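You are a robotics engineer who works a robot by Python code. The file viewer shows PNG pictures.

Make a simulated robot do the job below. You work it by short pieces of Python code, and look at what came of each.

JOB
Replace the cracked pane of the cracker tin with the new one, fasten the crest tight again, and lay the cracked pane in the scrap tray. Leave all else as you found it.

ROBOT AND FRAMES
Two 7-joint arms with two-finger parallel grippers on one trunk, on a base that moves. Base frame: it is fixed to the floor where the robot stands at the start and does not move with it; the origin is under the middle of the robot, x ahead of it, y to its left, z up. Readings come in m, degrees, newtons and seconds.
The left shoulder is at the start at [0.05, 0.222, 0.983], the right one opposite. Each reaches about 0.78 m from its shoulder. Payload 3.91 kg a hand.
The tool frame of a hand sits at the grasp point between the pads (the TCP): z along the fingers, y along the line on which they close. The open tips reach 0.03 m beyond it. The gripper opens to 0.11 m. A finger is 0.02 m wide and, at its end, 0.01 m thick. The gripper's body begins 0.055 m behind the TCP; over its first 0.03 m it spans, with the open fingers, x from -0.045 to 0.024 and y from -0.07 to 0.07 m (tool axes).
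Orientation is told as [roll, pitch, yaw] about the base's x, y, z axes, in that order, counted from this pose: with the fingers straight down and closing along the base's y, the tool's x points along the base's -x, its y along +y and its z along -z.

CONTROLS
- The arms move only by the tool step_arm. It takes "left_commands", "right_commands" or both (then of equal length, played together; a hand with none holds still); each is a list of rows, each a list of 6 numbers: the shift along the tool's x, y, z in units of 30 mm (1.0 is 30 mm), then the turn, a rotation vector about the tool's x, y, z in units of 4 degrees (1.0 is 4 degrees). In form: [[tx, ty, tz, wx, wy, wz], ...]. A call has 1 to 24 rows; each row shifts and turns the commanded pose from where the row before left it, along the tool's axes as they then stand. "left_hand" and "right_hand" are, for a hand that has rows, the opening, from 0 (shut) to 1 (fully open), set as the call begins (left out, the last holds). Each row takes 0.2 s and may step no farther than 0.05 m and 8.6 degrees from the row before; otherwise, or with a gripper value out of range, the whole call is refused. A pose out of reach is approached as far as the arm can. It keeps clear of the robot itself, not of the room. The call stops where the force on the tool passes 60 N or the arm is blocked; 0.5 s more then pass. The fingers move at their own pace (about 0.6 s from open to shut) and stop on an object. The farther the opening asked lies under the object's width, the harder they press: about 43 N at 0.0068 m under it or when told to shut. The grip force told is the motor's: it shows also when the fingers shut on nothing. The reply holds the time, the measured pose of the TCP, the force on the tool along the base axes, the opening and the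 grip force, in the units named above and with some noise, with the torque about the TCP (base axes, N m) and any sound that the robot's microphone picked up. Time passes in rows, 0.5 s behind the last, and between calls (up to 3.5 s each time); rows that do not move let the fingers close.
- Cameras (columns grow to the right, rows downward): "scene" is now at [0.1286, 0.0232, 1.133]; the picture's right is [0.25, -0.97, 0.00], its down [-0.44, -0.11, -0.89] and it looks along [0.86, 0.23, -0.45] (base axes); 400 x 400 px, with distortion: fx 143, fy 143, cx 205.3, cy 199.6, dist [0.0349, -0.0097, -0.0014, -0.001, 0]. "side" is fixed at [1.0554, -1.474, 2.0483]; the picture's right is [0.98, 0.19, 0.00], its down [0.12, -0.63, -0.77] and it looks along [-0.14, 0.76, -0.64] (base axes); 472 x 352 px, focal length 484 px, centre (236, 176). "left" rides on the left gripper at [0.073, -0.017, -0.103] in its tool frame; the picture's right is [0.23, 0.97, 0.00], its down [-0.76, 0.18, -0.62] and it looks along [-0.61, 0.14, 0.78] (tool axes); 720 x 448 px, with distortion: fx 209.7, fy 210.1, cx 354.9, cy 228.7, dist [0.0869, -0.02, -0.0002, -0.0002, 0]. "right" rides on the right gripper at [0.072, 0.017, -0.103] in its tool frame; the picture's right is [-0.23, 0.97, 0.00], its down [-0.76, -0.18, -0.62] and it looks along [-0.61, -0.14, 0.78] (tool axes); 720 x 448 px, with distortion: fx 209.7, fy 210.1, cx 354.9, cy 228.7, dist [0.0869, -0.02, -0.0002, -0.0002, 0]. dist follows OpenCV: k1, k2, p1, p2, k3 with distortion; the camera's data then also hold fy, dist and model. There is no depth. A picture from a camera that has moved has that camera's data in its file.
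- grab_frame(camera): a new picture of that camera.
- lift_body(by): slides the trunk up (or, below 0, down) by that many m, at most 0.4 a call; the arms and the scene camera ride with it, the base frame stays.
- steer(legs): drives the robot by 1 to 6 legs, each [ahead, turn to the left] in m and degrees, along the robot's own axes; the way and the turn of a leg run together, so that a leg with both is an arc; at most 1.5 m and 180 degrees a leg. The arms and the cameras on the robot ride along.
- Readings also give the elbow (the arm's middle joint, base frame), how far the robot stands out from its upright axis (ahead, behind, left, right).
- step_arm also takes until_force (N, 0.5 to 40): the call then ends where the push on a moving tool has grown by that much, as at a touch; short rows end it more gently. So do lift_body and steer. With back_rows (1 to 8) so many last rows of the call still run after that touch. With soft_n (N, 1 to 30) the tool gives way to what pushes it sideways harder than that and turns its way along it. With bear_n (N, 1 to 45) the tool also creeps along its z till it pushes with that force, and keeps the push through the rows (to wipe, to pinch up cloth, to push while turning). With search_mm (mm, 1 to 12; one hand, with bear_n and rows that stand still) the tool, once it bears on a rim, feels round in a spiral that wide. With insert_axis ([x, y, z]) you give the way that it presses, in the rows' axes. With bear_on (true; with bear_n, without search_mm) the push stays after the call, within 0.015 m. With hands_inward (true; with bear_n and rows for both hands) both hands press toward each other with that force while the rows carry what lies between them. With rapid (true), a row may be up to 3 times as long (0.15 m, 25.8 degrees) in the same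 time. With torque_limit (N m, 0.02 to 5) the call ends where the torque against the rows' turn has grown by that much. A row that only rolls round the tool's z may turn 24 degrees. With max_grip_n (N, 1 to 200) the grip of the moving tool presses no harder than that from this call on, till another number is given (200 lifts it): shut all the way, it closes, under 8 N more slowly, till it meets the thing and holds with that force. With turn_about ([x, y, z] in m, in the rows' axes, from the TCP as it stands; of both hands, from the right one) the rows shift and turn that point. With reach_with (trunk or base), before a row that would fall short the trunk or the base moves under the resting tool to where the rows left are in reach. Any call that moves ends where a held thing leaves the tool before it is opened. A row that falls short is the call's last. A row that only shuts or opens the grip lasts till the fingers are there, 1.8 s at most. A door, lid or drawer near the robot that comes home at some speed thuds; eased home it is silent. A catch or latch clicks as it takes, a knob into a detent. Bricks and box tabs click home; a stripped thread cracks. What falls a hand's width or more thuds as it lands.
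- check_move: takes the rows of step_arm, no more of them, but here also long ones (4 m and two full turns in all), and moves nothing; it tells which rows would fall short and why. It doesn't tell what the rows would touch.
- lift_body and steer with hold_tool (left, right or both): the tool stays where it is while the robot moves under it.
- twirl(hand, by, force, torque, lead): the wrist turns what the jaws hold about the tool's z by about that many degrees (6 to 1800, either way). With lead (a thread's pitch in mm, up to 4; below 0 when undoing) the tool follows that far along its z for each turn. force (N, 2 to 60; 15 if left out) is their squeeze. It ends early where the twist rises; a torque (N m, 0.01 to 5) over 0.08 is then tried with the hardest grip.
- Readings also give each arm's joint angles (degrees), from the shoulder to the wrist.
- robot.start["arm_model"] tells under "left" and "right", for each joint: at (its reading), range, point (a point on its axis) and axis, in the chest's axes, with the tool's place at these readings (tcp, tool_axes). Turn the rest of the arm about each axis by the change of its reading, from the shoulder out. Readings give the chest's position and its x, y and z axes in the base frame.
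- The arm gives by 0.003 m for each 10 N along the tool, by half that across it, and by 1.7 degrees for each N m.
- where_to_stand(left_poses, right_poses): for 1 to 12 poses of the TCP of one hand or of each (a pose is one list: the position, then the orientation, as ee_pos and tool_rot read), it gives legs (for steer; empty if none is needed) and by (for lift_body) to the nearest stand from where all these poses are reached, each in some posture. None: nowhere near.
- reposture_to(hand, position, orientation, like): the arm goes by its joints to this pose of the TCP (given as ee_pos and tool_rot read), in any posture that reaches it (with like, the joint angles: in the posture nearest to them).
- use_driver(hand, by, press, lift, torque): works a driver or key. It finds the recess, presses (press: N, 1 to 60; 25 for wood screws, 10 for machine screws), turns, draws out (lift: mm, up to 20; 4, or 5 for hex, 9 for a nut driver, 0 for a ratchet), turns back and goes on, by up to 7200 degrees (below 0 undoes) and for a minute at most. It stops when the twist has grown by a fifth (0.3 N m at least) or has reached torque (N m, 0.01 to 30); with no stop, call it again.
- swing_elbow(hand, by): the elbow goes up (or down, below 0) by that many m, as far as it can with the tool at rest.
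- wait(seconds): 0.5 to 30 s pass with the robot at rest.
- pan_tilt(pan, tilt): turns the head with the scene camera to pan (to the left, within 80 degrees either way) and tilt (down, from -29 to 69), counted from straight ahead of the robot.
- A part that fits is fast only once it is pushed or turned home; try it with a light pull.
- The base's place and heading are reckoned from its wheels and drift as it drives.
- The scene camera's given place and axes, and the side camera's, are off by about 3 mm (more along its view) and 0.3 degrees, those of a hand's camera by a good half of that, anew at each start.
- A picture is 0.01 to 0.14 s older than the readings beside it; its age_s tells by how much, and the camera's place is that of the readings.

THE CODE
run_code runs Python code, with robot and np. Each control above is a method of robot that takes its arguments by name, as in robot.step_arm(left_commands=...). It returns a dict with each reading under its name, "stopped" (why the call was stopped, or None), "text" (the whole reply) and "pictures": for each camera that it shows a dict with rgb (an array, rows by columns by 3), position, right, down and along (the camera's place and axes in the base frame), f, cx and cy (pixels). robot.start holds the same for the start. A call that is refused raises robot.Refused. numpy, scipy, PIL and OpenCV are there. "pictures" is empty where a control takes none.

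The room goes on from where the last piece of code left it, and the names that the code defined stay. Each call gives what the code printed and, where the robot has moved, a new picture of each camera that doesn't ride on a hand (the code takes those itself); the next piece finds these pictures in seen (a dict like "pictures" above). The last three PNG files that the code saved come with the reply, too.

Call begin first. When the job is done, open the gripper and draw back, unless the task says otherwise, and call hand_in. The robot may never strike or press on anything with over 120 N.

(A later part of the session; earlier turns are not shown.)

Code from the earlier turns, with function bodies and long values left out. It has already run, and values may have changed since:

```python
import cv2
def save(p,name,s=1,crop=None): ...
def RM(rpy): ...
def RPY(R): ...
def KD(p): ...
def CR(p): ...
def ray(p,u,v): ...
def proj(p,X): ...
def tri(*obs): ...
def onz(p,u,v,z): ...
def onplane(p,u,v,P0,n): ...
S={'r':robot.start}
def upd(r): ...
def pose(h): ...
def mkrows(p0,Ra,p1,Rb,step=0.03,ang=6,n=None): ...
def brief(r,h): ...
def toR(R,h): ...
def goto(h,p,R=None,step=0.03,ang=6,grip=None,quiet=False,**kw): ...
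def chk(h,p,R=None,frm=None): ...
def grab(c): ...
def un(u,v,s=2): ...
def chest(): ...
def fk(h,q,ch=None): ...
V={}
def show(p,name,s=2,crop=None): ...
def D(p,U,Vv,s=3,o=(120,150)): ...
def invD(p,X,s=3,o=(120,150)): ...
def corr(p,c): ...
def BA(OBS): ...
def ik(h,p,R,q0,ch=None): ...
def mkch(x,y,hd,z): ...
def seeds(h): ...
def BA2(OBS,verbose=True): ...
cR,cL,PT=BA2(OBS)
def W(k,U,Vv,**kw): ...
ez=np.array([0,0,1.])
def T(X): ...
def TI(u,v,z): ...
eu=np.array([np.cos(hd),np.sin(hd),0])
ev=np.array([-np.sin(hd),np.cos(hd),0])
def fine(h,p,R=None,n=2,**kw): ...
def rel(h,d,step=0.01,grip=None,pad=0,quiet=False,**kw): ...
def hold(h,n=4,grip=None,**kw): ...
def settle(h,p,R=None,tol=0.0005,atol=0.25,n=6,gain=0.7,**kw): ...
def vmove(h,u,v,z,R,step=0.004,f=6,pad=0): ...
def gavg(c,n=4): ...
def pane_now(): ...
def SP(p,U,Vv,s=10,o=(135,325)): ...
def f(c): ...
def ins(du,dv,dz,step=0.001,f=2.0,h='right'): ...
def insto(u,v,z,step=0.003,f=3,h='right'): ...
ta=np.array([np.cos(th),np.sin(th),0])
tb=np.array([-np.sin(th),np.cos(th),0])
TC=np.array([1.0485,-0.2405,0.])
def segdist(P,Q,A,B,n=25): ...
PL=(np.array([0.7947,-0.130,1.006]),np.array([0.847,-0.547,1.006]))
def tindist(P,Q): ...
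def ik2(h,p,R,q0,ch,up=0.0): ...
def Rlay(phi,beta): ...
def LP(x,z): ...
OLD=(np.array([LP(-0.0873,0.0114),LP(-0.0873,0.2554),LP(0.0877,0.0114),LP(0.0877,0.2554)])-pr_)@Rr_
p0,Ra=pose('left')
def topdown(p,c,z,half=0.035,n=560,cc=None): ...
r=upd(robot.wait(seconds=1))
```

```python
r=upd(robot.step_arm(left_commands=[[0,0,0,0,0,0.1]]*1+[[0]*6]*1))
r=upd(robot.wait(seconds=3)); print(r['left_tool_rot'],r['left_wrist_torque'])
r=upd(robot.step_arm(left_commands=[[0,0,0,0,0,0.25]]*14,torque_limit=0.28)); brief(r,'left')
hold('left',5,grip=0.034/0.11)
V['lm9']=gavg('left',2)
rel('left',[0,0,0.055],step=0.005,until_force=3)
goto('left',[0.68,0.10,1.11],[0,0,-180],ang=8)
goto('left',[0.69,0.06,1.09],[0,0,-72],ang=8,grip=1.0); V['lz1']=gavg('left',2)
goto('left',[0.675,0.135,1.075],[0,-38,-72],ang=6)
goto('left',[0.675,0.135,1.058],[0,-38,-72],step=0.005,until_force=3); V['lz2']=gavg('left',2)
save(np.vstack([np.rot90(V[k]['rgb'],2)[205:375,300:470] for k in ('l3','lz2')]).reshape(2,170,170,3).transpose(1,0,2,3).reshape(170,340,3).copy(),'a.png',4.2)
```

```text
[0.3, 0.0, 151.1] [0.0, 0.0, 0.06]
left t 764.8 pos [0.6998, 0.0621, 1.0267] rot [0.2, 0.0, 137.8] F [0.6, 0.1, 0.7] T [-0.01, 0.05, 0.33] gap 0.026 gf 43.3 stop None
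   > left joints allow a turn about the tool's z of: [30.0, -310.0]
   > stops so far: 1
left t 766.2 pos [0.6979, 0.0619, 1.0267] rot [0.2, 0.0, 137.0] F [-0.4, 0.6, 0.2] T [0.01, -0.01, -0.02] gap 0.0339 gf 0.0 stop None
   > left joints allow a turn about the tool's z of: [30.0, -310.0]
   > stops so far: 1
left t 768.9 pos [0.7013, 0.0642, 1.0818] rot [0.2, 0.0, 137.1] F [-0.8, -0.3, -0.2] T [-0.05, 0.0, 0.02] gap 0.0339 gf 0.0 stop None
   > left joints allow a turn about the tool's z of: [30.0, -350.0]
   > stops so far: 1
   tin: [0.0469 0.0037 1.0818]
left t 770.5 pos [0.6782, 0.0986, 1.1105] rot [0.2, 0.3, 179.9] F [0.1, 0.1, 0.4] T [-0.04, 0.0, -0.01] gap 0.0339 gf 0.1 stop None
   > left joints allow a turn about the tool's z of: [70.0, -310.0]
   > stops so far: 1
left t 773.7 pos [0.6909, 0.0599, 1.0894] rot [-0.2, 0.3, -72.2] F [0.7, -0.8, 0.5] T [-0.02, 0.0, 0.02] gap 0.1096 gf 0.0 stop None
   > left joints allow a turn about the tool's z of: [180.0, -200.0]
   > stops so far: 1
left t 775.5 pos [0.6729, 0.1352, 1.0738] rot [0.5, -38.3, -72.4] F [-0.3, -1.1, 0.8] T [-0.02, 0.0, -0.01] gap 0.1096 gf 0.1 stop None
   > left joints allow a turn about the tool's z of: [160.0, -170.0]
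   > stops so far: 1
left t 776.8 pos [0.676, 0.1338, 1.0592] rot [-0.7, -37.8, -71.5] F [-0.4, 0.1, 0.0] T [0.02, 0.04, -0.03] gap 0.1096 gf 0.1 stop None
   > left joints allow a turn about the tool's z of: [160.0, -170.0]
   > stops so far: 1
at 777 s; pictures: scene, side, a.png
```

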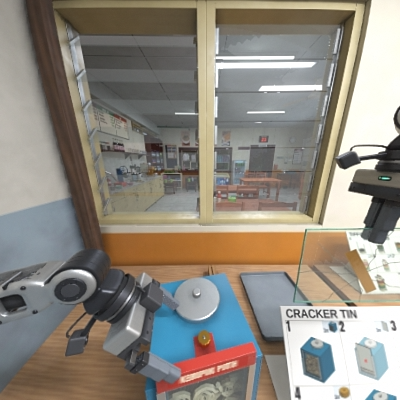

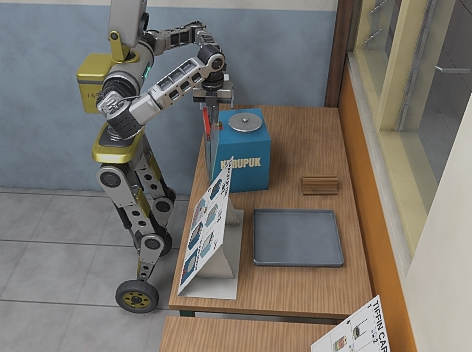

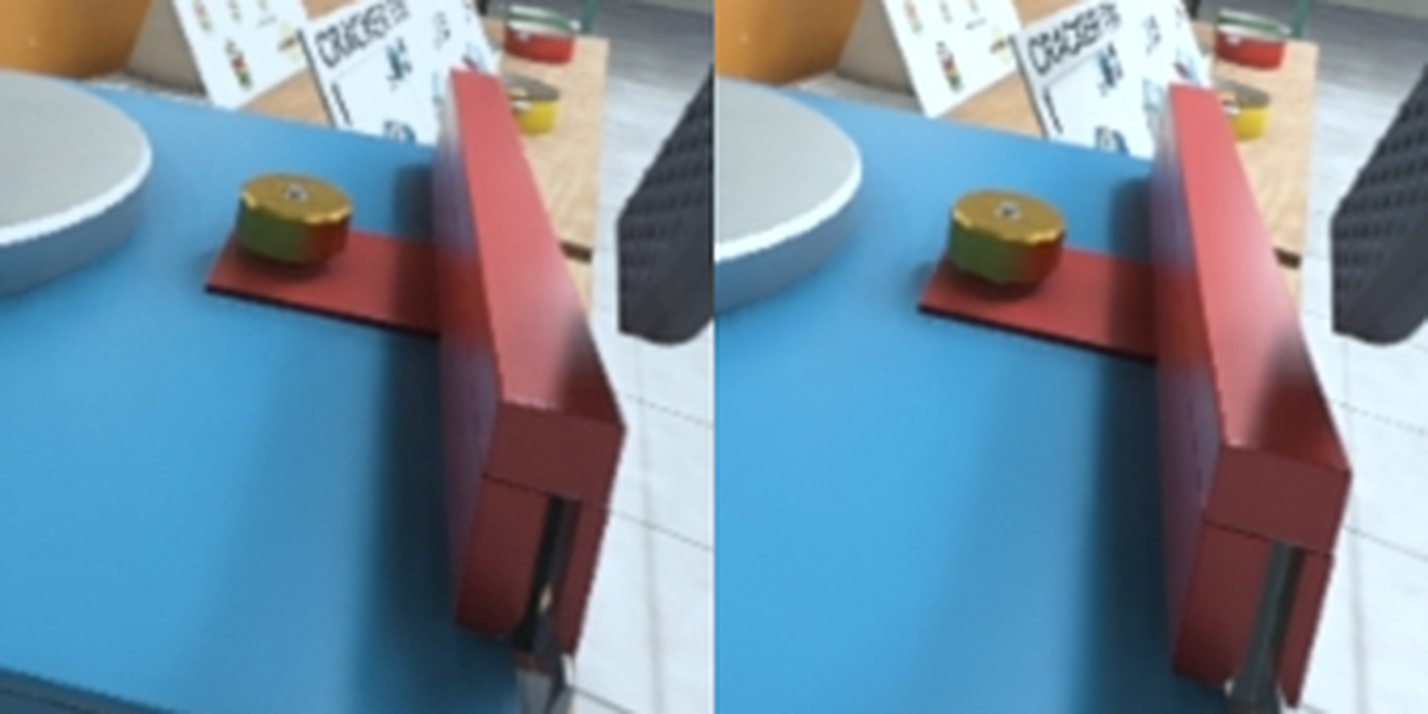

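```python
goto('left',[0.66,0.17,1.15],[0,-20,-72],step=0.02)
goto('left',[0.56,0.36,1.13],[0,0,-40])
def laypose(theta,phi,g,hinge,beta=6.0,L=0.175,aoff=-0.01):
    R=Rlay(-phi,beta)
    low=-1 if R[2,1]>0 else 1
    c=hinge+aoff*ta+L*(np.cos(np.radians(theta))*tb+np.sin(np.radians(theta))*ez)
    return c-R@np.array([0,low*g/2,0.002]),R
def clear(q,ch=None):
    p,R,pts=fk('right',q,ch)
    return dict(fore=round(segdist(pts[3],pts[5],*PL),3),upper=round(segdist(pts[1],pts[3],*PL),3),tin=round(min(tindist(pts[3],pts[5]),tindist(pts[5],p)),3),elbow=pts[3].round(3),wrist=pts[5].round(3))
for cz in (1.20,1.235):
  for yy in (0.031,0.10):
    ch=mkch(0.4345-(yy-0.031)*0.124,yy,6.7,cz)
    for aa in (-0.015,0.005):
        hinge=TC+aa*ta-0.12*tb+0.744*ez
        p,R=laypose(11,30,0.06,hinge); p=p+0.025*tb
        for up in (0,3):
            q,e=ik2('right',p,R,[80,15,-110,50,-100,60,40],ch,up); print(cz,yy,aa,up,q.round(0),round(e,1),clear(q,ch))
```

```text
left t 778.2 pos [0.6591, 0.1712, 1.149] rot [0.1, -19.9, -72.0] F [-0.2, 0.5, -0.2] T [0.03, 0.0, 0.0] gap 0.1096 gf 0.0 stop None
   > left joints allow a turn about the tool's z of: [170.0, -180.0]
   > stops so far: 1
left t 780.2 pos [0.558, 0.3596, 1.1287] rot [-0.1, -0.2, -40.1] F [0.2, -0.2, 0.6] T [0.0, 0.03, 0.01] gap 0.1096 gf 0.1 stop None
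   > left joints allow a turn about the tool's z of: [180.0, -160.0]
   > stops so far: 1
1.2 0.031 -0.015 0 [  77.   22. -121.   57. -111.   68.   46.] 0.0 {'fore': np.float64(0.082), 'upper': np.float64(0.122), 'tin': np.float64(0.134), 'elbow': array([ 0.793, -0.246,  1.127]), 'wrist': array([ 0.979, -0.104,  0.958])}
1.2 0.031 -0.015 3 [  85.   14. -144.   57.  -92.   57.   49.] 0.0 {'fore': np.float64(0.104), 'upper': np.float64(0.154), 'tin': np.float64(0.134), 'elbow': array([ 0.804, -0.213,  1.16 ]), 'wrist': array([ 0.979, -0.104,  0.958])}
1.2 0.031 0.005 0 [  76.   18. -121.   48. -108.   67.   41.] 0.0 {'fore': np.float64(0.083), 'upper': np.float64(0.113), 'tin': np.float64(0.141), 'elbow': array([ 0.794, -0.225,  1.119]), 'wrist': array([ 0.999, -0.101,  0.958])}
1.2 0.031 0.005 3 [  83.   11. -144.   48.  -87.   58.   42.] 0.0 {'fore': np.float64(0.104), 'upper': np.float64(0.141), 'tin': np.float64(0.139), 'elbow': array([ 0.803, -0.198,  1.147]), 'wrist': array([ 0.999, -0.101,  0.958])}
1.2 0.1 -0.015 0 [  77.   29. -122.   56. -111.   63.   40.] 0.0 {'fore': np.float64(0.078), 'upper': np.float64(0.128), 'tin': np.float64(0.134), 'elbow': array([ 0.775, -0.213,  1.13 ]), 'wrist': array([ 0.979, -0.104,  0.958])}
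1.2 0.1 -0.015 3 [  85.   22. -144.   56.  -94.   54.   42.] 0.0 {'fore': np.float64(0.099), 'upper': np.float64(0.154), 'tin': np.float64(0.133), 'elbow': array([ 0.789, -0.184,  1.16 ]), 'wrist': array([ 0.979, -0.104,  0.958])}
1.2 0.1 0.005 0 [  76.   25. -121.   47. -108.   62.   34.] 0.0 {'fore': np.float64(0.08), 'upper': np.float64(0.117), 'tin': np.float64(0.137), 'elbow': array([ 0.779, -0.192,  1.121]), 'wrist': array([ 0.999, -0.101,  0.958])}
1.2 0.1 0.005 3 [  82.   19. -144.   47.  -88.   54.   36.] 0.0 {'fore': np.float64(0.1), 'upper': np.float64(0.141), 'tin': np.float64(0.133), 'elbow': array([ 0.79 , -0.166,  1.146]), 'wrist': array([ 0.999, -0.101,  0.958])}
1.235 0.031 -0.015 0 [  72.   18. -121.   48. -111.   64.   44.] 0.0 {'fore': np.float64(0.086), 'upper': np.float64(0.131), 'tin': np.float64(0.134), 'elbow': array([ 0.788, -0.227,  1.135]), 'wrist': array([ 0.979, -0.104,  0.958])}
1.235 0.031 -0.015 3 [  79.   12. -144.   48.  -91.   55.   46.] 0.0 {'fore': np.float64(0.103), 'upper': np.float64(0.156), 'tin': np.float64(0.134), 'elbow': array([ 0.799, -0.2  ,  1.162]), 'wrist': array([ 0.979, -0.104,  0.958])}
1.235 0.031 0.005 0 [  70.   13. -120.   37. -107.   63.   37.] 0.0 {'fore': np.float64(0.085), 'upper': np.float64(0.12), 'tin': np.float64(0.139), 'elbow': array([ 0.786, -0.203,  1.124]), 'wrist': array([ 0.999, -0.101,  0.958])}
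1.235 0.031 0.005 3 [  75.    8. -144.   37.  -86.   56.   38.] 0.0 {'fore': np.float64(0.1), 'upper': np.float64(0.139), 'tin': np.float64(0.137), 'elbow': array([ 0.794, -0.182,  1.145]), 'wrist': array([ 0.999, -0.101,  0.958])}
1.235 0.1 -0.015 0 [  72.   25. -122.   47. -110.   59.   38.] 0.0 {'fore': np.float64(0.083), 'upper': np.float64(0.136), 'tin': np.float64(0.133), 'elbow': array([ 0.773, -0.193,  1.139]), 'wrist': array([ 0.979, -0.104,  0.958])}
1.235 0.1 -0.015 3 [  78.   19. -144.   47.  -92.   51.   40.] 0.0 {'fore': np.float64(0.099), 'upper': np.float64(0.157), 'tin': np.float64(0.131), 'elbow': array([ 0.786, -0.169,  1.162]), 'wrist': array([ 0.979, -0.104,  0.958])}
1.235 0.1 0.005 0 [  69.   20. -120.   36. -107.   59.   31.] 0.0 {'fore': np.float64(0.082), 'upper': np.float64(0.122), 'tin': np.float64(0.132), 'elbow': array([ 0.774, -0.168,  1.125]), 'wrist': array([ 0.999, -0.101,  0.958])}
1.235 0.1 0.005 3 [  75.   15. -144.   36.  -85.   51.   32.] 0.0 {'fore': np.float64(0.097), 'upper': np.float64(0.139), 'tin': np.float64(0.129), 'elbow': array([ 0.784, -0.149,  1.144]), 'wrist': array([ 0.999, -0.101,  0.958])}
at 780 s; pictures: scene, side
```

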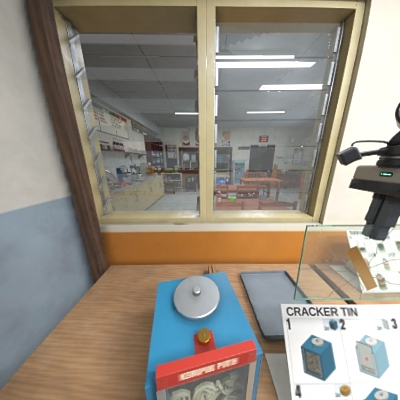

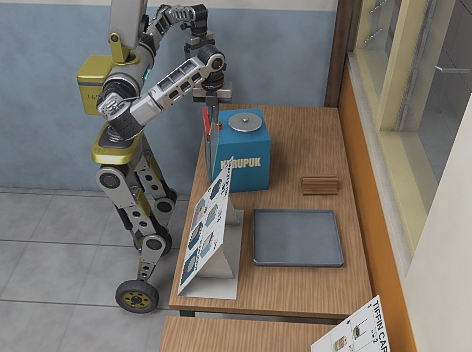

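```python
r=upd(robot.steer(legs=[[0.096,0]])); print(r['robot x, y, heading'],r['stopped'],r['chest position'])
p1=TC-0.015*ta-0.02*tb+ez*1.22
c=chk('right',p1,Rlay(0,6))
if 'every row' in c['text']:
    goto('right',p1,Rlay(0,6),step=0.012,ang=4)
    V['y1']=gavg('right',2); show(V['y1'],'a.png',3,(120,150,600,448))
    print(S['r']['right_joint angles'],clear(S['r']['right_joint angles']))
```

```text
[0.4242, 0.0278, 6.5] None [0.4255, 0.0286, 1.2068]
every row is in reach
right t 786.5 pos [1.0388, -0.2638, 1.2222] rot [0.0, 6.0, -170.0] F [0.6, -0.3, -3.6] T [0.01, 0.02, 0.01] gap 0.0026 gf 43.2 stop None
   > right joints allow a turn about the tool's z of: [170.0, -170.0]
   > stops so far: 1
[118.6, 34.1, -108.8, 42.0, -73.0, 99.9, 3.0] {'fore': np.float64(0.328), 'upper': np.float64(0.317), 'tin': np.float64(0.38), 'elbow': array([ 0.745, -0.31 ,  1.326]), 'wrist': array([ 1.017, -0.267,  1.411])}
at 786 s; pictures: scene, side, a.png
```

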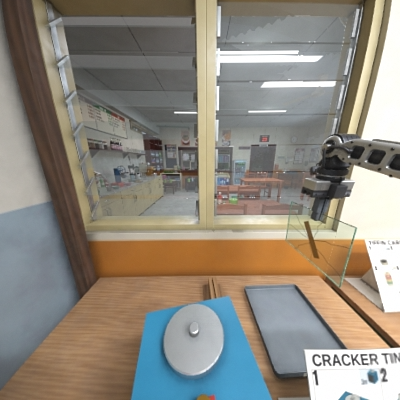

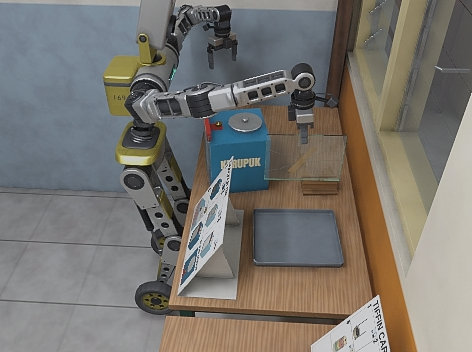

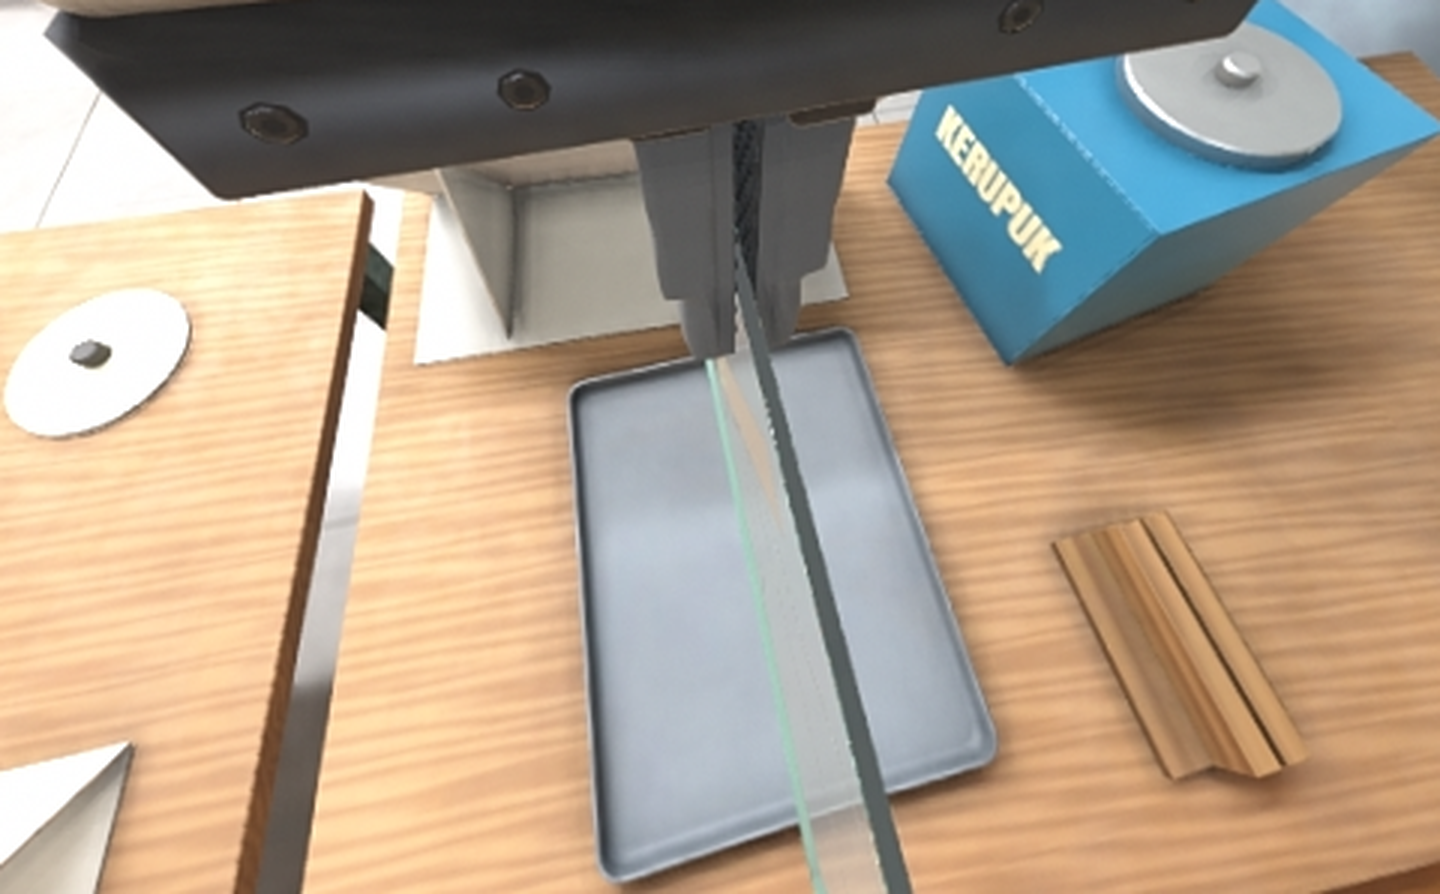

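```python
def TR(X): X=np.array(X); return np.array([(X-TC)@ta,(X-TC)@tb,X[2]]).round(4)
for nm,uv in dict(R1=(568,420),R2=(596,840),L1=(859,345),L2=(992,720),N1=(600,376),N2=(820,327),F1=(650,875),F2=(960,774)).items(): print(nm,TR(onz(*W('y1',*uv),0.761)))
OLD[:,1]=0
def old_now():
    p,R=pose('right'); return np.array([TR(x) for x in p+OLD@R.T])
print(old_now())
def hingepose(a,b,z,phi):
    R=Rlay(-phi,6); m=OLD[2:].mean(0); return TC+a*ta+b*tb+z*ez-R@m,R
p,R=hingepose(-0.005,-0.10,0.84,30)
c=chk('right',p,R)
if 'every row' in c['text']:
    goto('right',p,R,step=0.012,ang=3)
    print(S['r']['right_joint angles'],clear(S['r']['right_joint angles'])); print(old_now())
    V['y2']=gavg('right',2); show(V['y2'],'a.png',3,(120,150,600,448))
```

```text
R1 [-0.1254 -0.1338  0.761 ]
R2 [ 0.1328 -0.1334  0.761 ]
L1 [-0.1345  0.1382  0.761 ]
L2 [0.136  0.1377 0.761 ]
N1 [-0.1577 -0.103   0.761 ]
N2 [-0.1593  0.1075  0.761 ]
F1 [ 0.1554 -0.1025  0.761 ]
F2 [0.1561 0.1043 0.761 ]
[[ 0.1179 -0.0209  1.2204]
 [-0.1261 -0.0217  1.2204]
 [ 0.1179 -0.0209  1.0454]
 [-0.1261 -0.0217  1.0454]]
every row is in reach
right t 791.6 pos [1.0346, -0.2539, 0.9935] rot [29.8, 5.2, -167.6] F [0.0, 0.4, -3.5] T [0.11, 0.08, 0.0] gap 0.0026 gf 43.1 stop None
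   > right joints allow a turn about the tool's z of: [140.0, -200.0]
   > stops so far: 1
[102.0, 34.1, -123.1, 70.2, -100.5, 79.4, 33.2] {'fore': np.float64(0.212), 'upper': np.float64(0.25), 'tin': np.float64(0.253), 'elbow': array([ 0.769, -0.31 ,  1.252]), 'wrist': array([ 1.   , -0.164,  1.156])}
[[ 0.1154 -0.0126  0.9919]
 [-0.1286 -0.011   0.992 ]
 [ 0.1148 -0.0992  0.8399]
 [-0.1292 -0.0976  0.8399]]
at 792 s; pictures: scene, side, a.png
```

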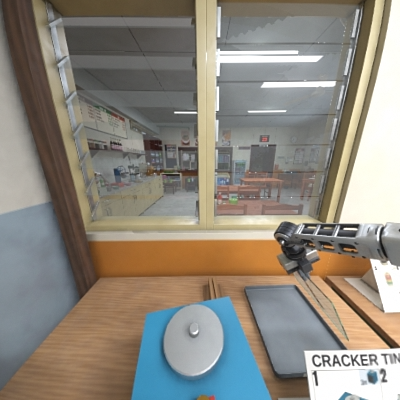

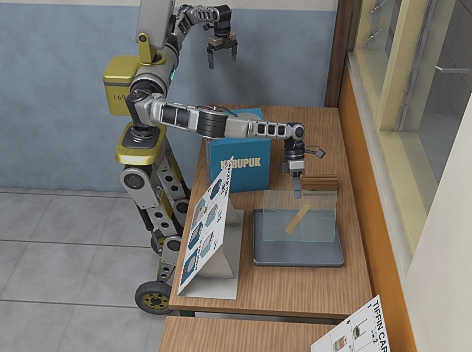

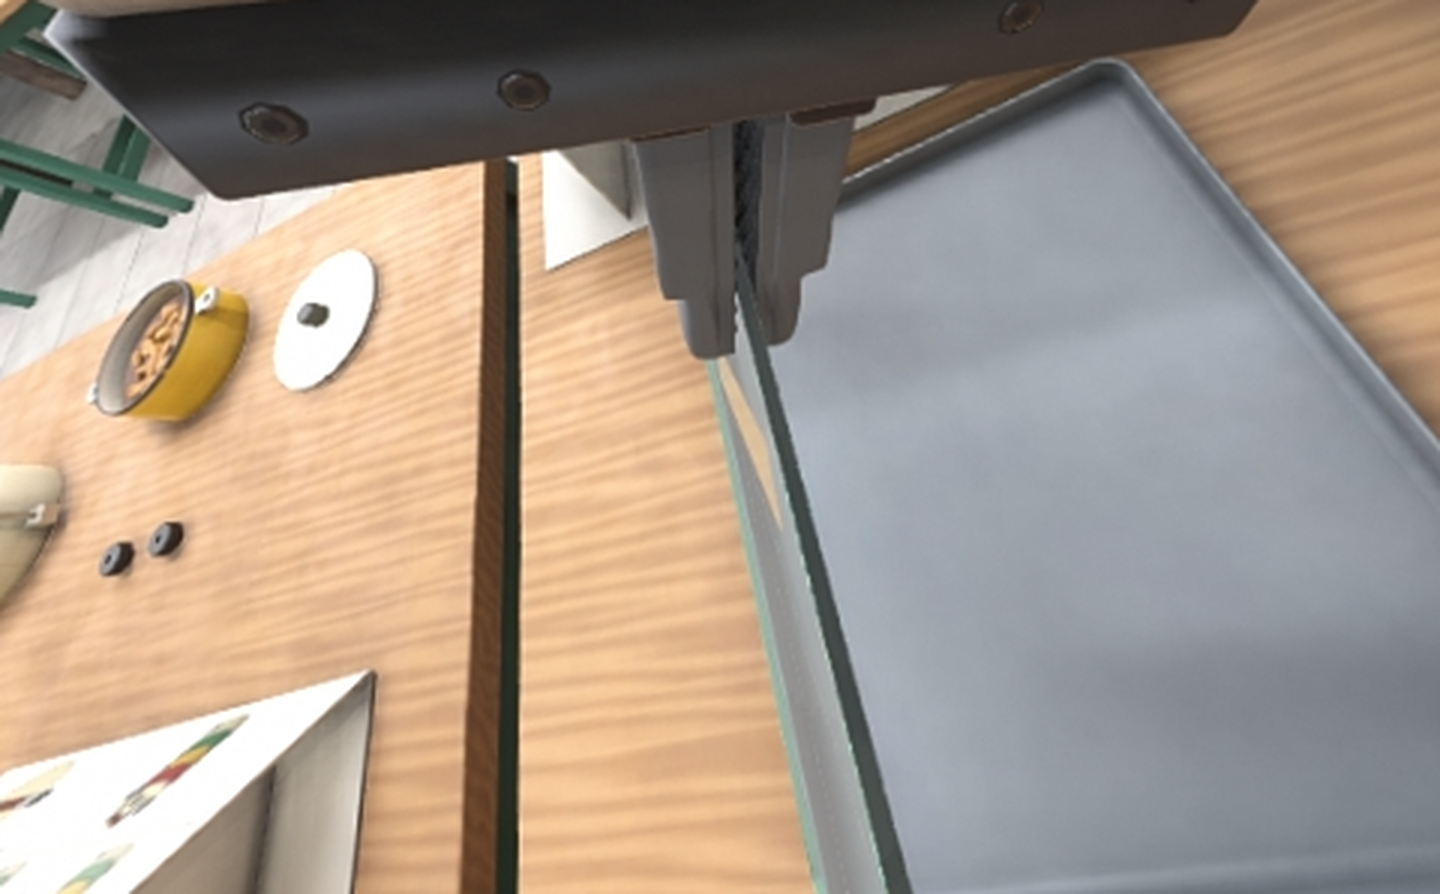

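```python
r=upd(robot.swing_elbow(hand='right',by=0.04)); brief(r,'right'); print(r['right_joint angles'],clear(r['right_joint angles']))
p,R=hingepose(-0.005,-0.112,0.765,30)
goto('right',p,R,step=0.006,ang=1,until_force=3); print(old_now())
r=rel('right',[0,0,-0.03],step=0.0013,until_force=2); print(old_now())
print(r['right_joint angles'],clear(r['right_joint angles']))
V['y3']=gavg('right',2); show(V['y3'],'a.png',3,(120,150,600,448))
save(grab('side'),'b.png',5,(170,90,370,290))
```

```text
right t 792.8 pos [1.0345, -0.2531, 0.9929] rot [29.9, 5.2, -167.5] F [-0.4, 0.0, -3.2] T [0.15, 0.05, 0.0] gap 0.0026 gf 43.7 stop None
   > stops so far: 1
[111.5, 26.3, -144.3, 70.2, -84.4, 67.9, 33.7] {'fore': np.float64(0.227), 'upper': np.float64(0.284), 'tin': np.float64(0.251), 'elbow': array([ 0.77 , -0.277,  1.291]), 'wrist': array([ 0.998, -0.164,  1.154])}
right t 796.2 pos [1.0402, -0.2676, 0.9174] rot [30.4, 5.2, -167.4] F [0.5, 0.3, -3.3] T [0.16, 0.1, 0.0] gap 0.0026 gf 42.6 stop None
   > right joints allow a turn about the tool's z of: [140.0, -200.0]
   > stops so far: 1
[[ 0.1186 -0.0267  0.9159]
 [-0.1254 -0.0257  0.9158]
 [ 0.1183 -0.1149  0.7648]
 [-0.1257 -0.1139  0.7647]]
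right t 800.0 pos [1.0383, -0.2676, 0.8996] rot [30.5, 5.5, -167.3] F [0.3, 0.0, -1.8] T [0.06, -0.14, -0.01] gap 0.0026 gf 43.3 stop stopped in row 16 (right hand): the force on the tool changed by as much as was asked; the commanded pose now lies on the row's line, as far along as the tool got
   > right joints allow a turn about the tool's z of: [140.0, -200.0]
   > stops so far: 1
   > stopped in row 16 (right hand): the force on the tool changed by as much as was asked; the commanded pose now lies on the row's line, as far along as the tool got
   tin: [ 0.259  -0.419   0.8996]
[[ 0.1167 -0.0262  0.8988]
 [-0.1273 -0.0256  0.8974]
 [ 0.1174 -0.1146  0.7478]
 [-0.1266 -0.114   0.7464]]
[90.7, 31.6, -124.2, 62.5, -104.6, 70.4, 35.1] {'fore': np.float64(0.148), 'upper': np.float64(0.195), 'tin': np.float64(0.22), 'elbow': array([ 0.778, -0.297,  1.197]), 'wrist': array([ 1.002, -0.176,  1.062])}
at 800 s; pictures: scene, side, a.png, b.png
```

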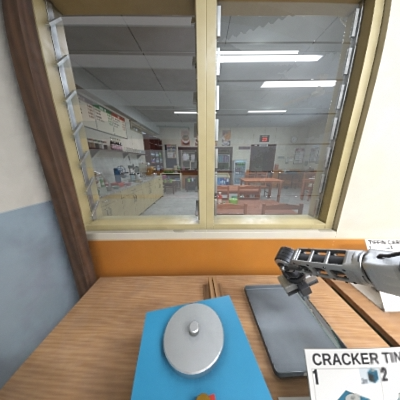

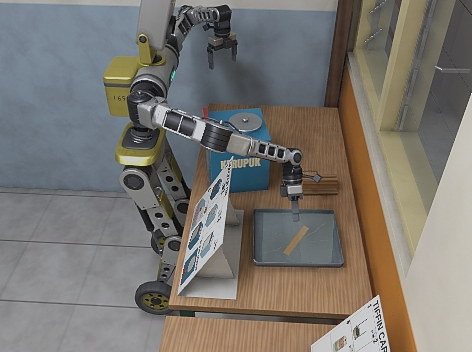

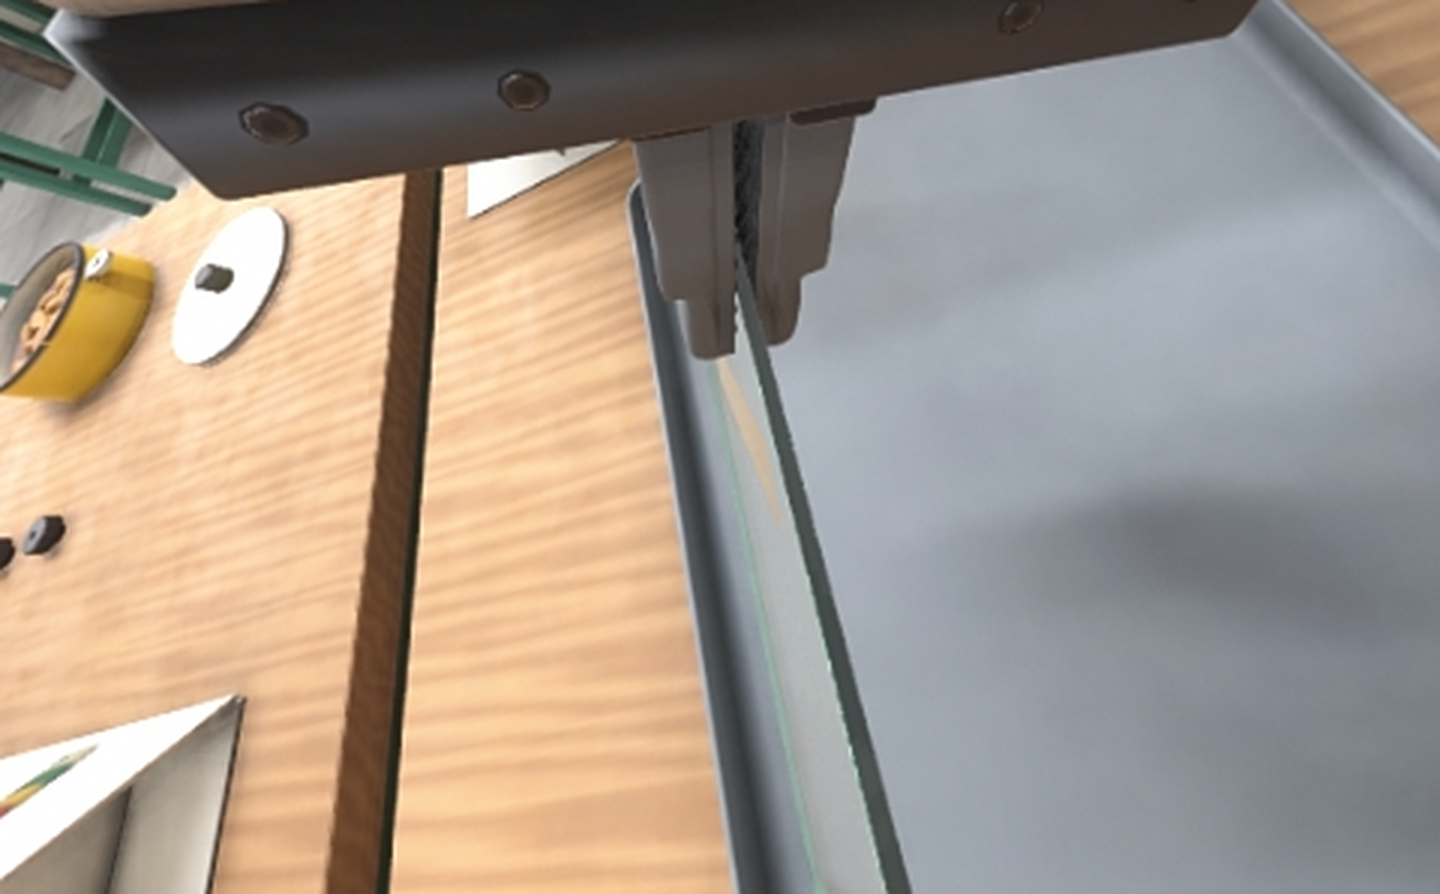

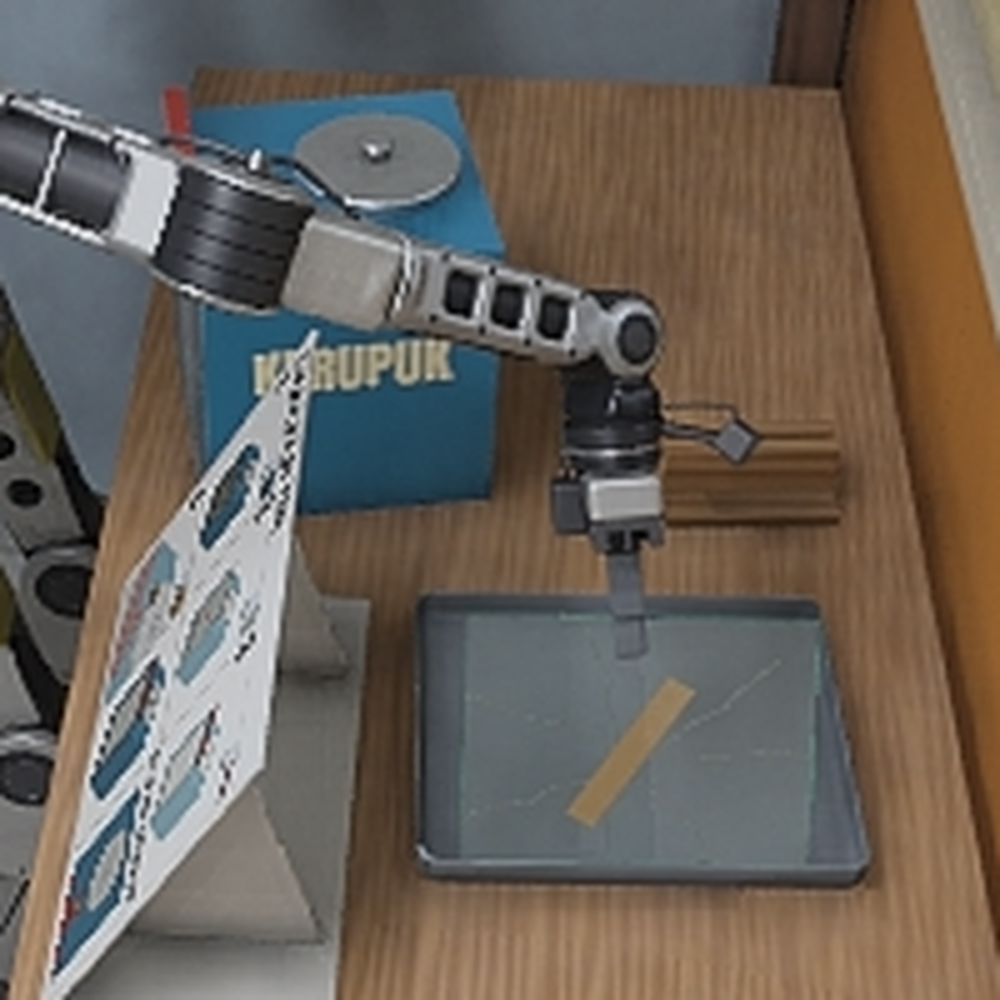

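```python
rel('right',[0,0,0.003],step=0.001)
r=rel('right',-tb*0.0125,step=0.0008,until_force=1.8); print(old_now())
r=rel('right',[0,0,-0.006],step=0.0005,until_force=2); print(old_now())
V['y4']=gavg('right',2); show(V['y4'],'a.png',3,(120,150,600,448))
```

```text
right t 801.1 pos [1.0381, -0.2669, 0.9033] rot [30.3, 5.2, -167.4] F [-1.0, -0.8, -2.2] T [0.17, 0.08, 0.0] gap 0.0026 gf 42.7 stop None
   > right joints allow a turn about the tool's z of: [140.0, -200.0]
   > stops so far: 1
   tin: [ 0.2591 -0.4183  0.9033]
right t 804.7 pos [1.0414, -0.2801, 0.9034] rot [30.3, 5.2, -167.4] F [-0.5, -0.4, -2.8] T [0.11, 0.07, 0.03] gap 0.0026 gf 43.4 stop None
   > right joints allow a turn about the tool's z of: [140.0, -200.0]
   > stops so far: 1
   tin: [ 0.2579 -0.4318  0.9034]
[[ 0.1177 -0.0392  0.9019]
 [-0.1263 -0.0383  0.9018]
 [ 0.1174 -0.1271  0.7506]
 [-0.1266 -0.1262  0.7505]]
right t 807.4 pos [1.0426, -0.2795, 0.9003] rot [30.5, 5.4, -167.3] F [-0.2, 0.5, -2.0] T [0.04, -0.14, 0.03] gap 0.0026 gf 42.9 stop stopped in row 11 (right hand): the force on the tool changed by as much as was asked; the commanded pose now lies on the row's line, as far along as the tool got
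   > right joints allow a turn about the tool's z of: [140.0, -200.0]
   > stops so far: 1
   > stopped in row 11 (right hand): the force on the tool changed by as much as was asked; the commanded pose now lies on the row's line, as far along as the tool got
   tin: [ 0.2593 -0.4316  0.9003]
[[ 0.119  -0.0387  0.8993]
 [-0.125  -0.0381  0.8983]
 [ 0.1193 -0.1271  0.7483]
 [-0.1247 -0.1265  0.7473]]
at 807 s; pictures: scene, side, a.png
```

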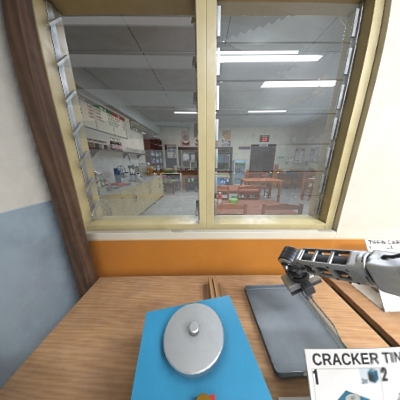

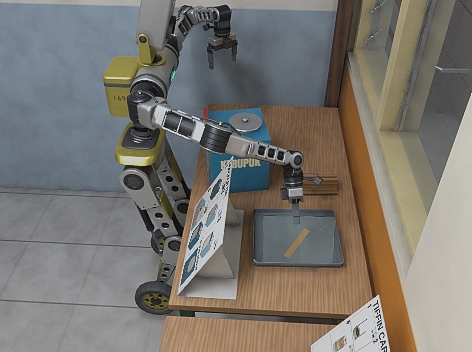

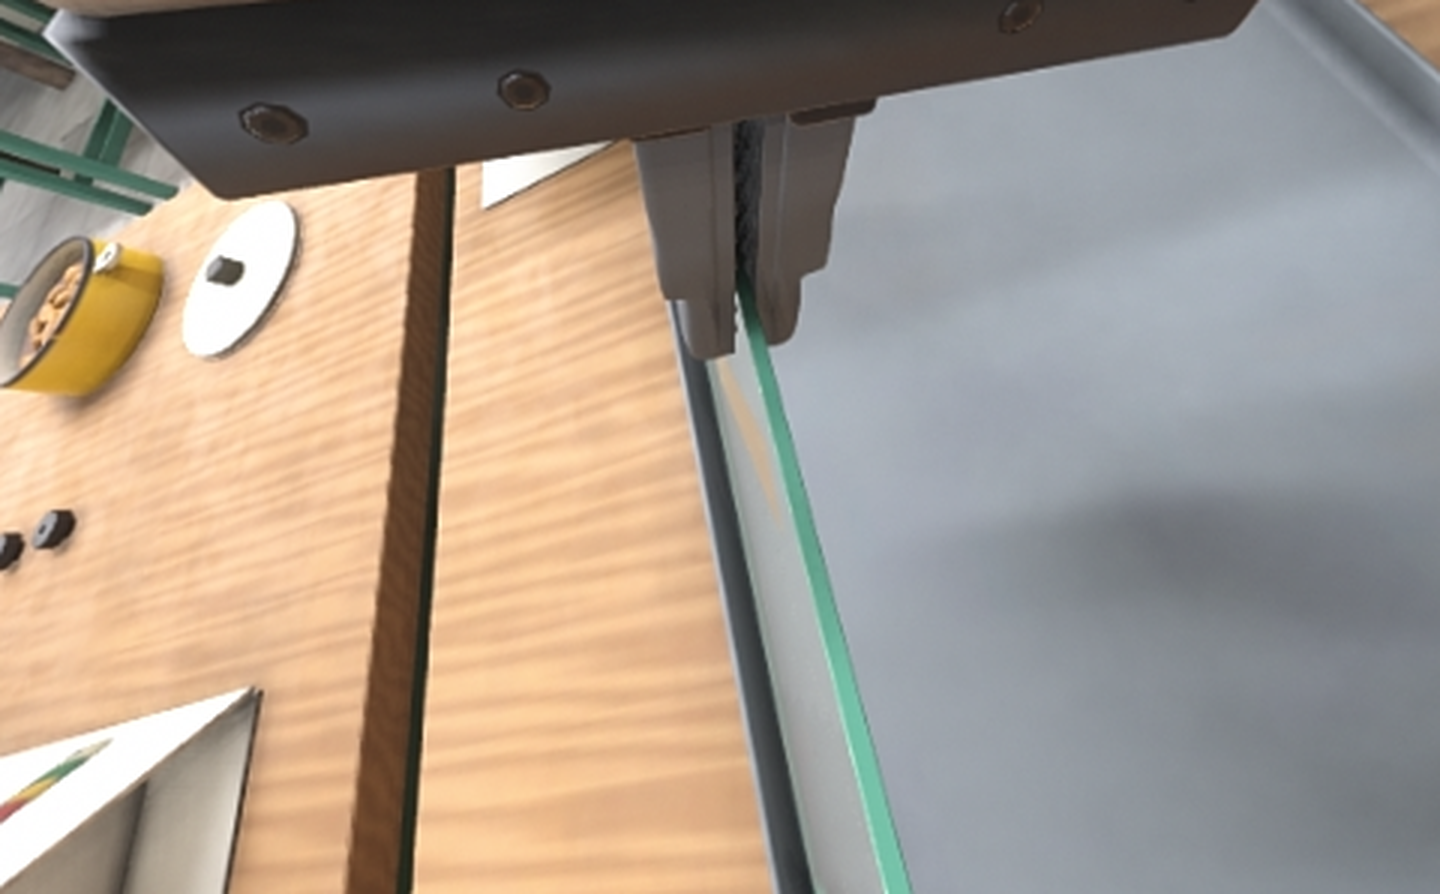

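```python
HG=(pose('right')[0]+OLD[2:]@pose('right')[1].T).mean(0); HG[2]=0.747; print(TR(HG))
for g in (0.007,0.014,0.025,0.04,0.056):
    r=upd(robot.step_arm(right_commands=[[0]*6]*3,right_hand=g/0.11)); print(r['right_finger_gap'],r['right_wrist_force'],r['right_wrist_torque'],r['stopped'],[l for l in r['text'].split('\n') if 'sound' in l or 'heard' in l])
V['y5']=gavg('right',2); show(V['y5'],'a.png',3,(120,150,600,448))
save(grab('scene'),'b.png',7,(230,240,370,390))
```

```text
[-0.0027 -0.1268  0.747 ]
0.0075 [-0.2, 1.7, 0.3] [0.0, 0.03, 0.01] None []
0.0137 [0.4, 0.8, -0.6] [0.02, 0.02, 0.03] None []
0.0246 [0.0, 0.4, -0.9] [0.02, -0.01, 0.01] None []
0.0398 [-0.3, 0.5, -1.2] [0.01, 0.01, 0.01] None []
0.0558 [-0.6, 0.4, -1.0] [-0.01, 0.0, -0.01] None []
at 813 s; pictures: scene, side, a.png, b.png
```

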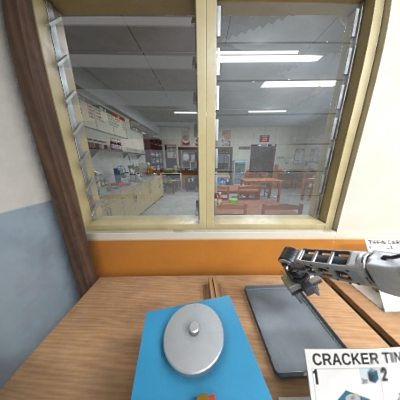

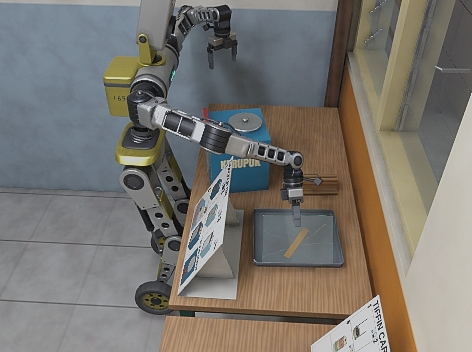

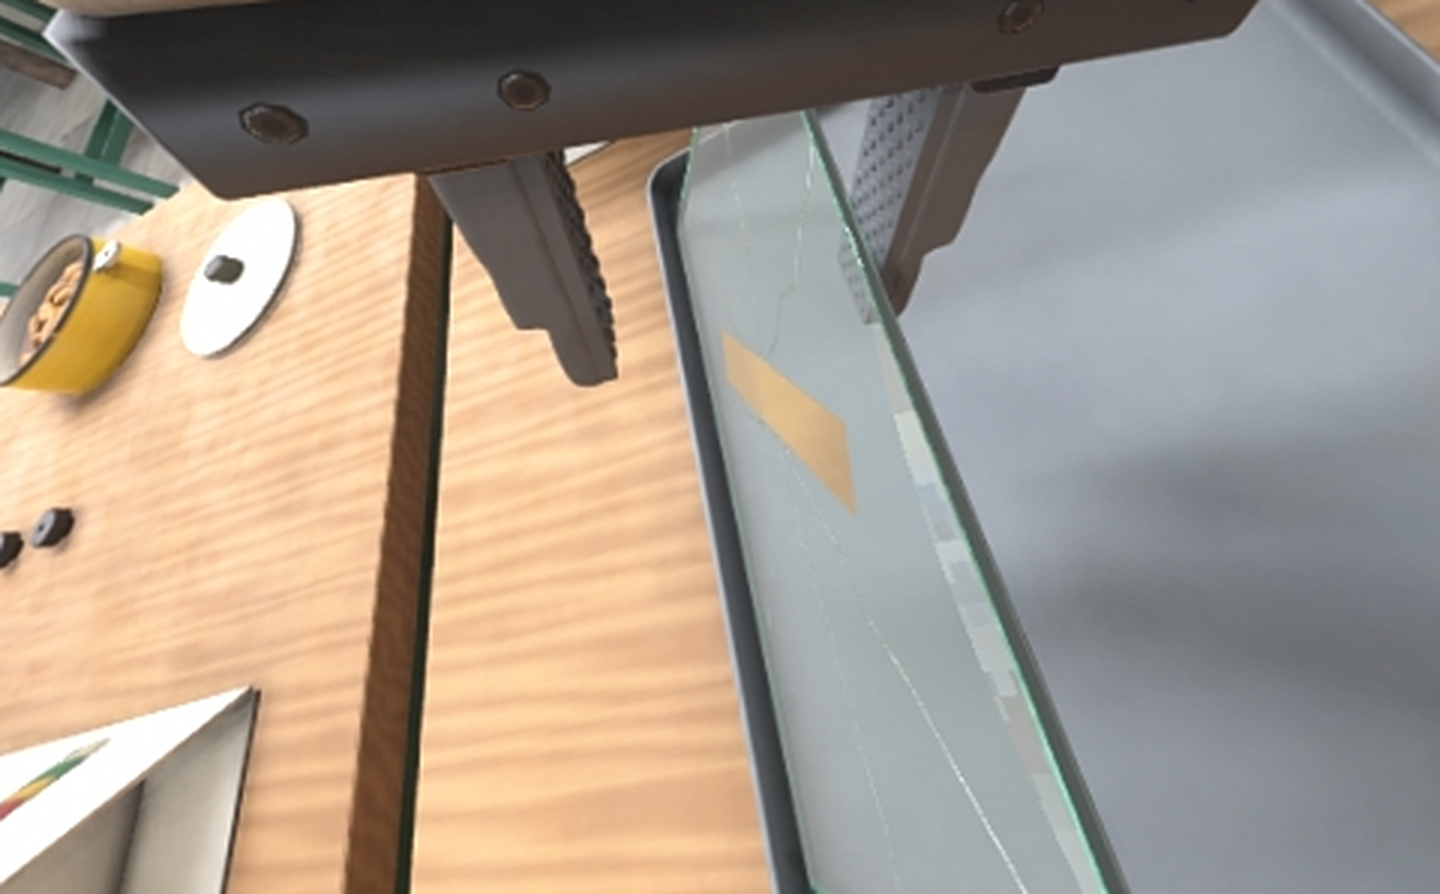

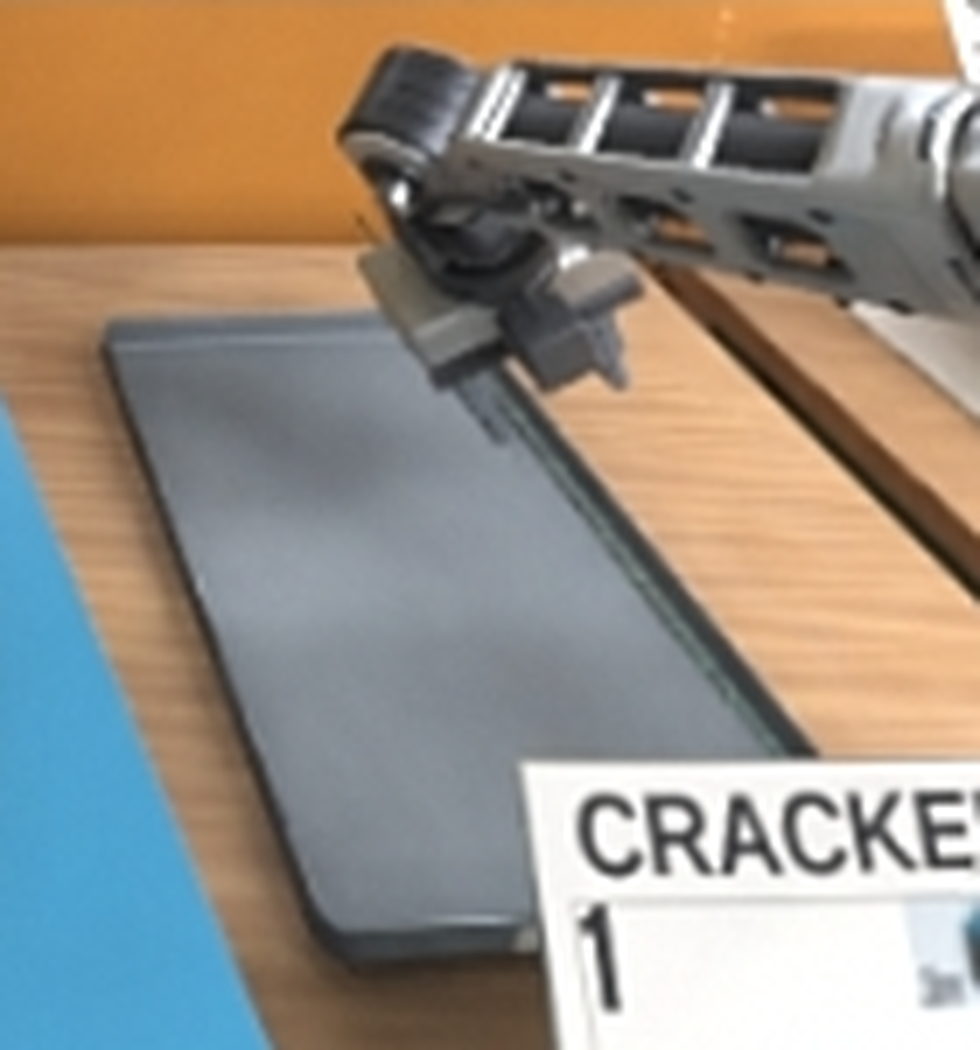

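```python
g=0.0558; p0,Rc=pose('right'); low=-1 if Rc[2,1]>0 else 1
def cpt(p,R,z): return p+R@np.array([0,low*g/2,z])
def polar(X): d=X-HG; return np.hypot(d@tb,d[2]),np.degrees(np.arctan2(d[2],d@tb))
zs=np.linspace(-0.01,0.03,401); zc=zs[np.argmin([abs(polar(cpt(p0,Rc,z))[0]-0.175) for z in zs])]
print(zc,polar(cpt(p0,Rc,zc)))
aoff=(cpt(p0,Rc,zc)-HG)@ta
def arc(th1,L=0.1745,dth=1.2):
    p0,R=pose('right'); L0,th0=polar(cpt(p0,R,zc)); n=int(np.ceil(abs(th0-th1)/dth)); rows=[]; prev=p0
    for i in range(1,n+1):
        t=np.radians(th0+(th1-th0)*i/n); Li=L0+(L-L0)*i/n
        p=HG+aoff*ta+Li*(np.cos(t)*tb+np.sin(t)*ez)-R@np.array([0,low*g/2,zc])
        rows.append([float(x) for x in R.T@(p-prev)/0.03]+[0,0,0]); prev=p
    r=upd(robot.step_arm(right_commands=rows,until_force=4)); p0,R=pose('right')
    print(r['stopped'],polar(cpt(p0,R,zc)),r['right_wrist_force'],r['right_joint angles'],clear(r['right_joint angles']),[l for l in r['text'].split('\n') if 'sound' in l or 'heard' in l or 'reach' in l]); return r
r=arc(38); V['y6']=gavg('right',1)
if not r['stopped']: r=arc(26)
V['y7']=gavg('right',1)
save(np.hstack([np.rot90(V[k]['rgb'],2)[160:330,330:480] for k in ('y5','y6','y7')]),'a.png',3.2)
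save(grab('side'),'b.png',5,(170,90,370,290))
```

```text
0.003000000000000001 (np.float64(0.17498095974352781), np.float64(50.39926135488078))
None (np.float64(0.1741187520701325), np.float64(38.555622930883814)) [-0.3, -0.7, -1.0] [86.7, 28.6, -123.7, 58.6, -105.3, 68.7, 36.1] {'fore': np.float64(0.131), 'upper': np.float64(0.176), 'tin': np.float64(0.203), 'elbow': array([ 0.782, -0.282,  1.179]), 'wrist': array([ 1.003, -0.164,  1.035])} []
None (np.float64(0.17465471941862837), np.float64(25.402964631793694)) [-0.2, 0.9, -1.6] [82.3, 24.6, -123.6, 54.9, -106.1, 67.2, 38.6] {'fore': np.float64(0.11), 'upper': np.float64(0.153), 'tin': np.float64(0.178), 'elbow': array([ 0.785, -0.262,  1.157]), 'wrist': array([ 0.997, -0.144,  1.002])} []
at 818 s; pictures: scene, side, a.png, b.png
```

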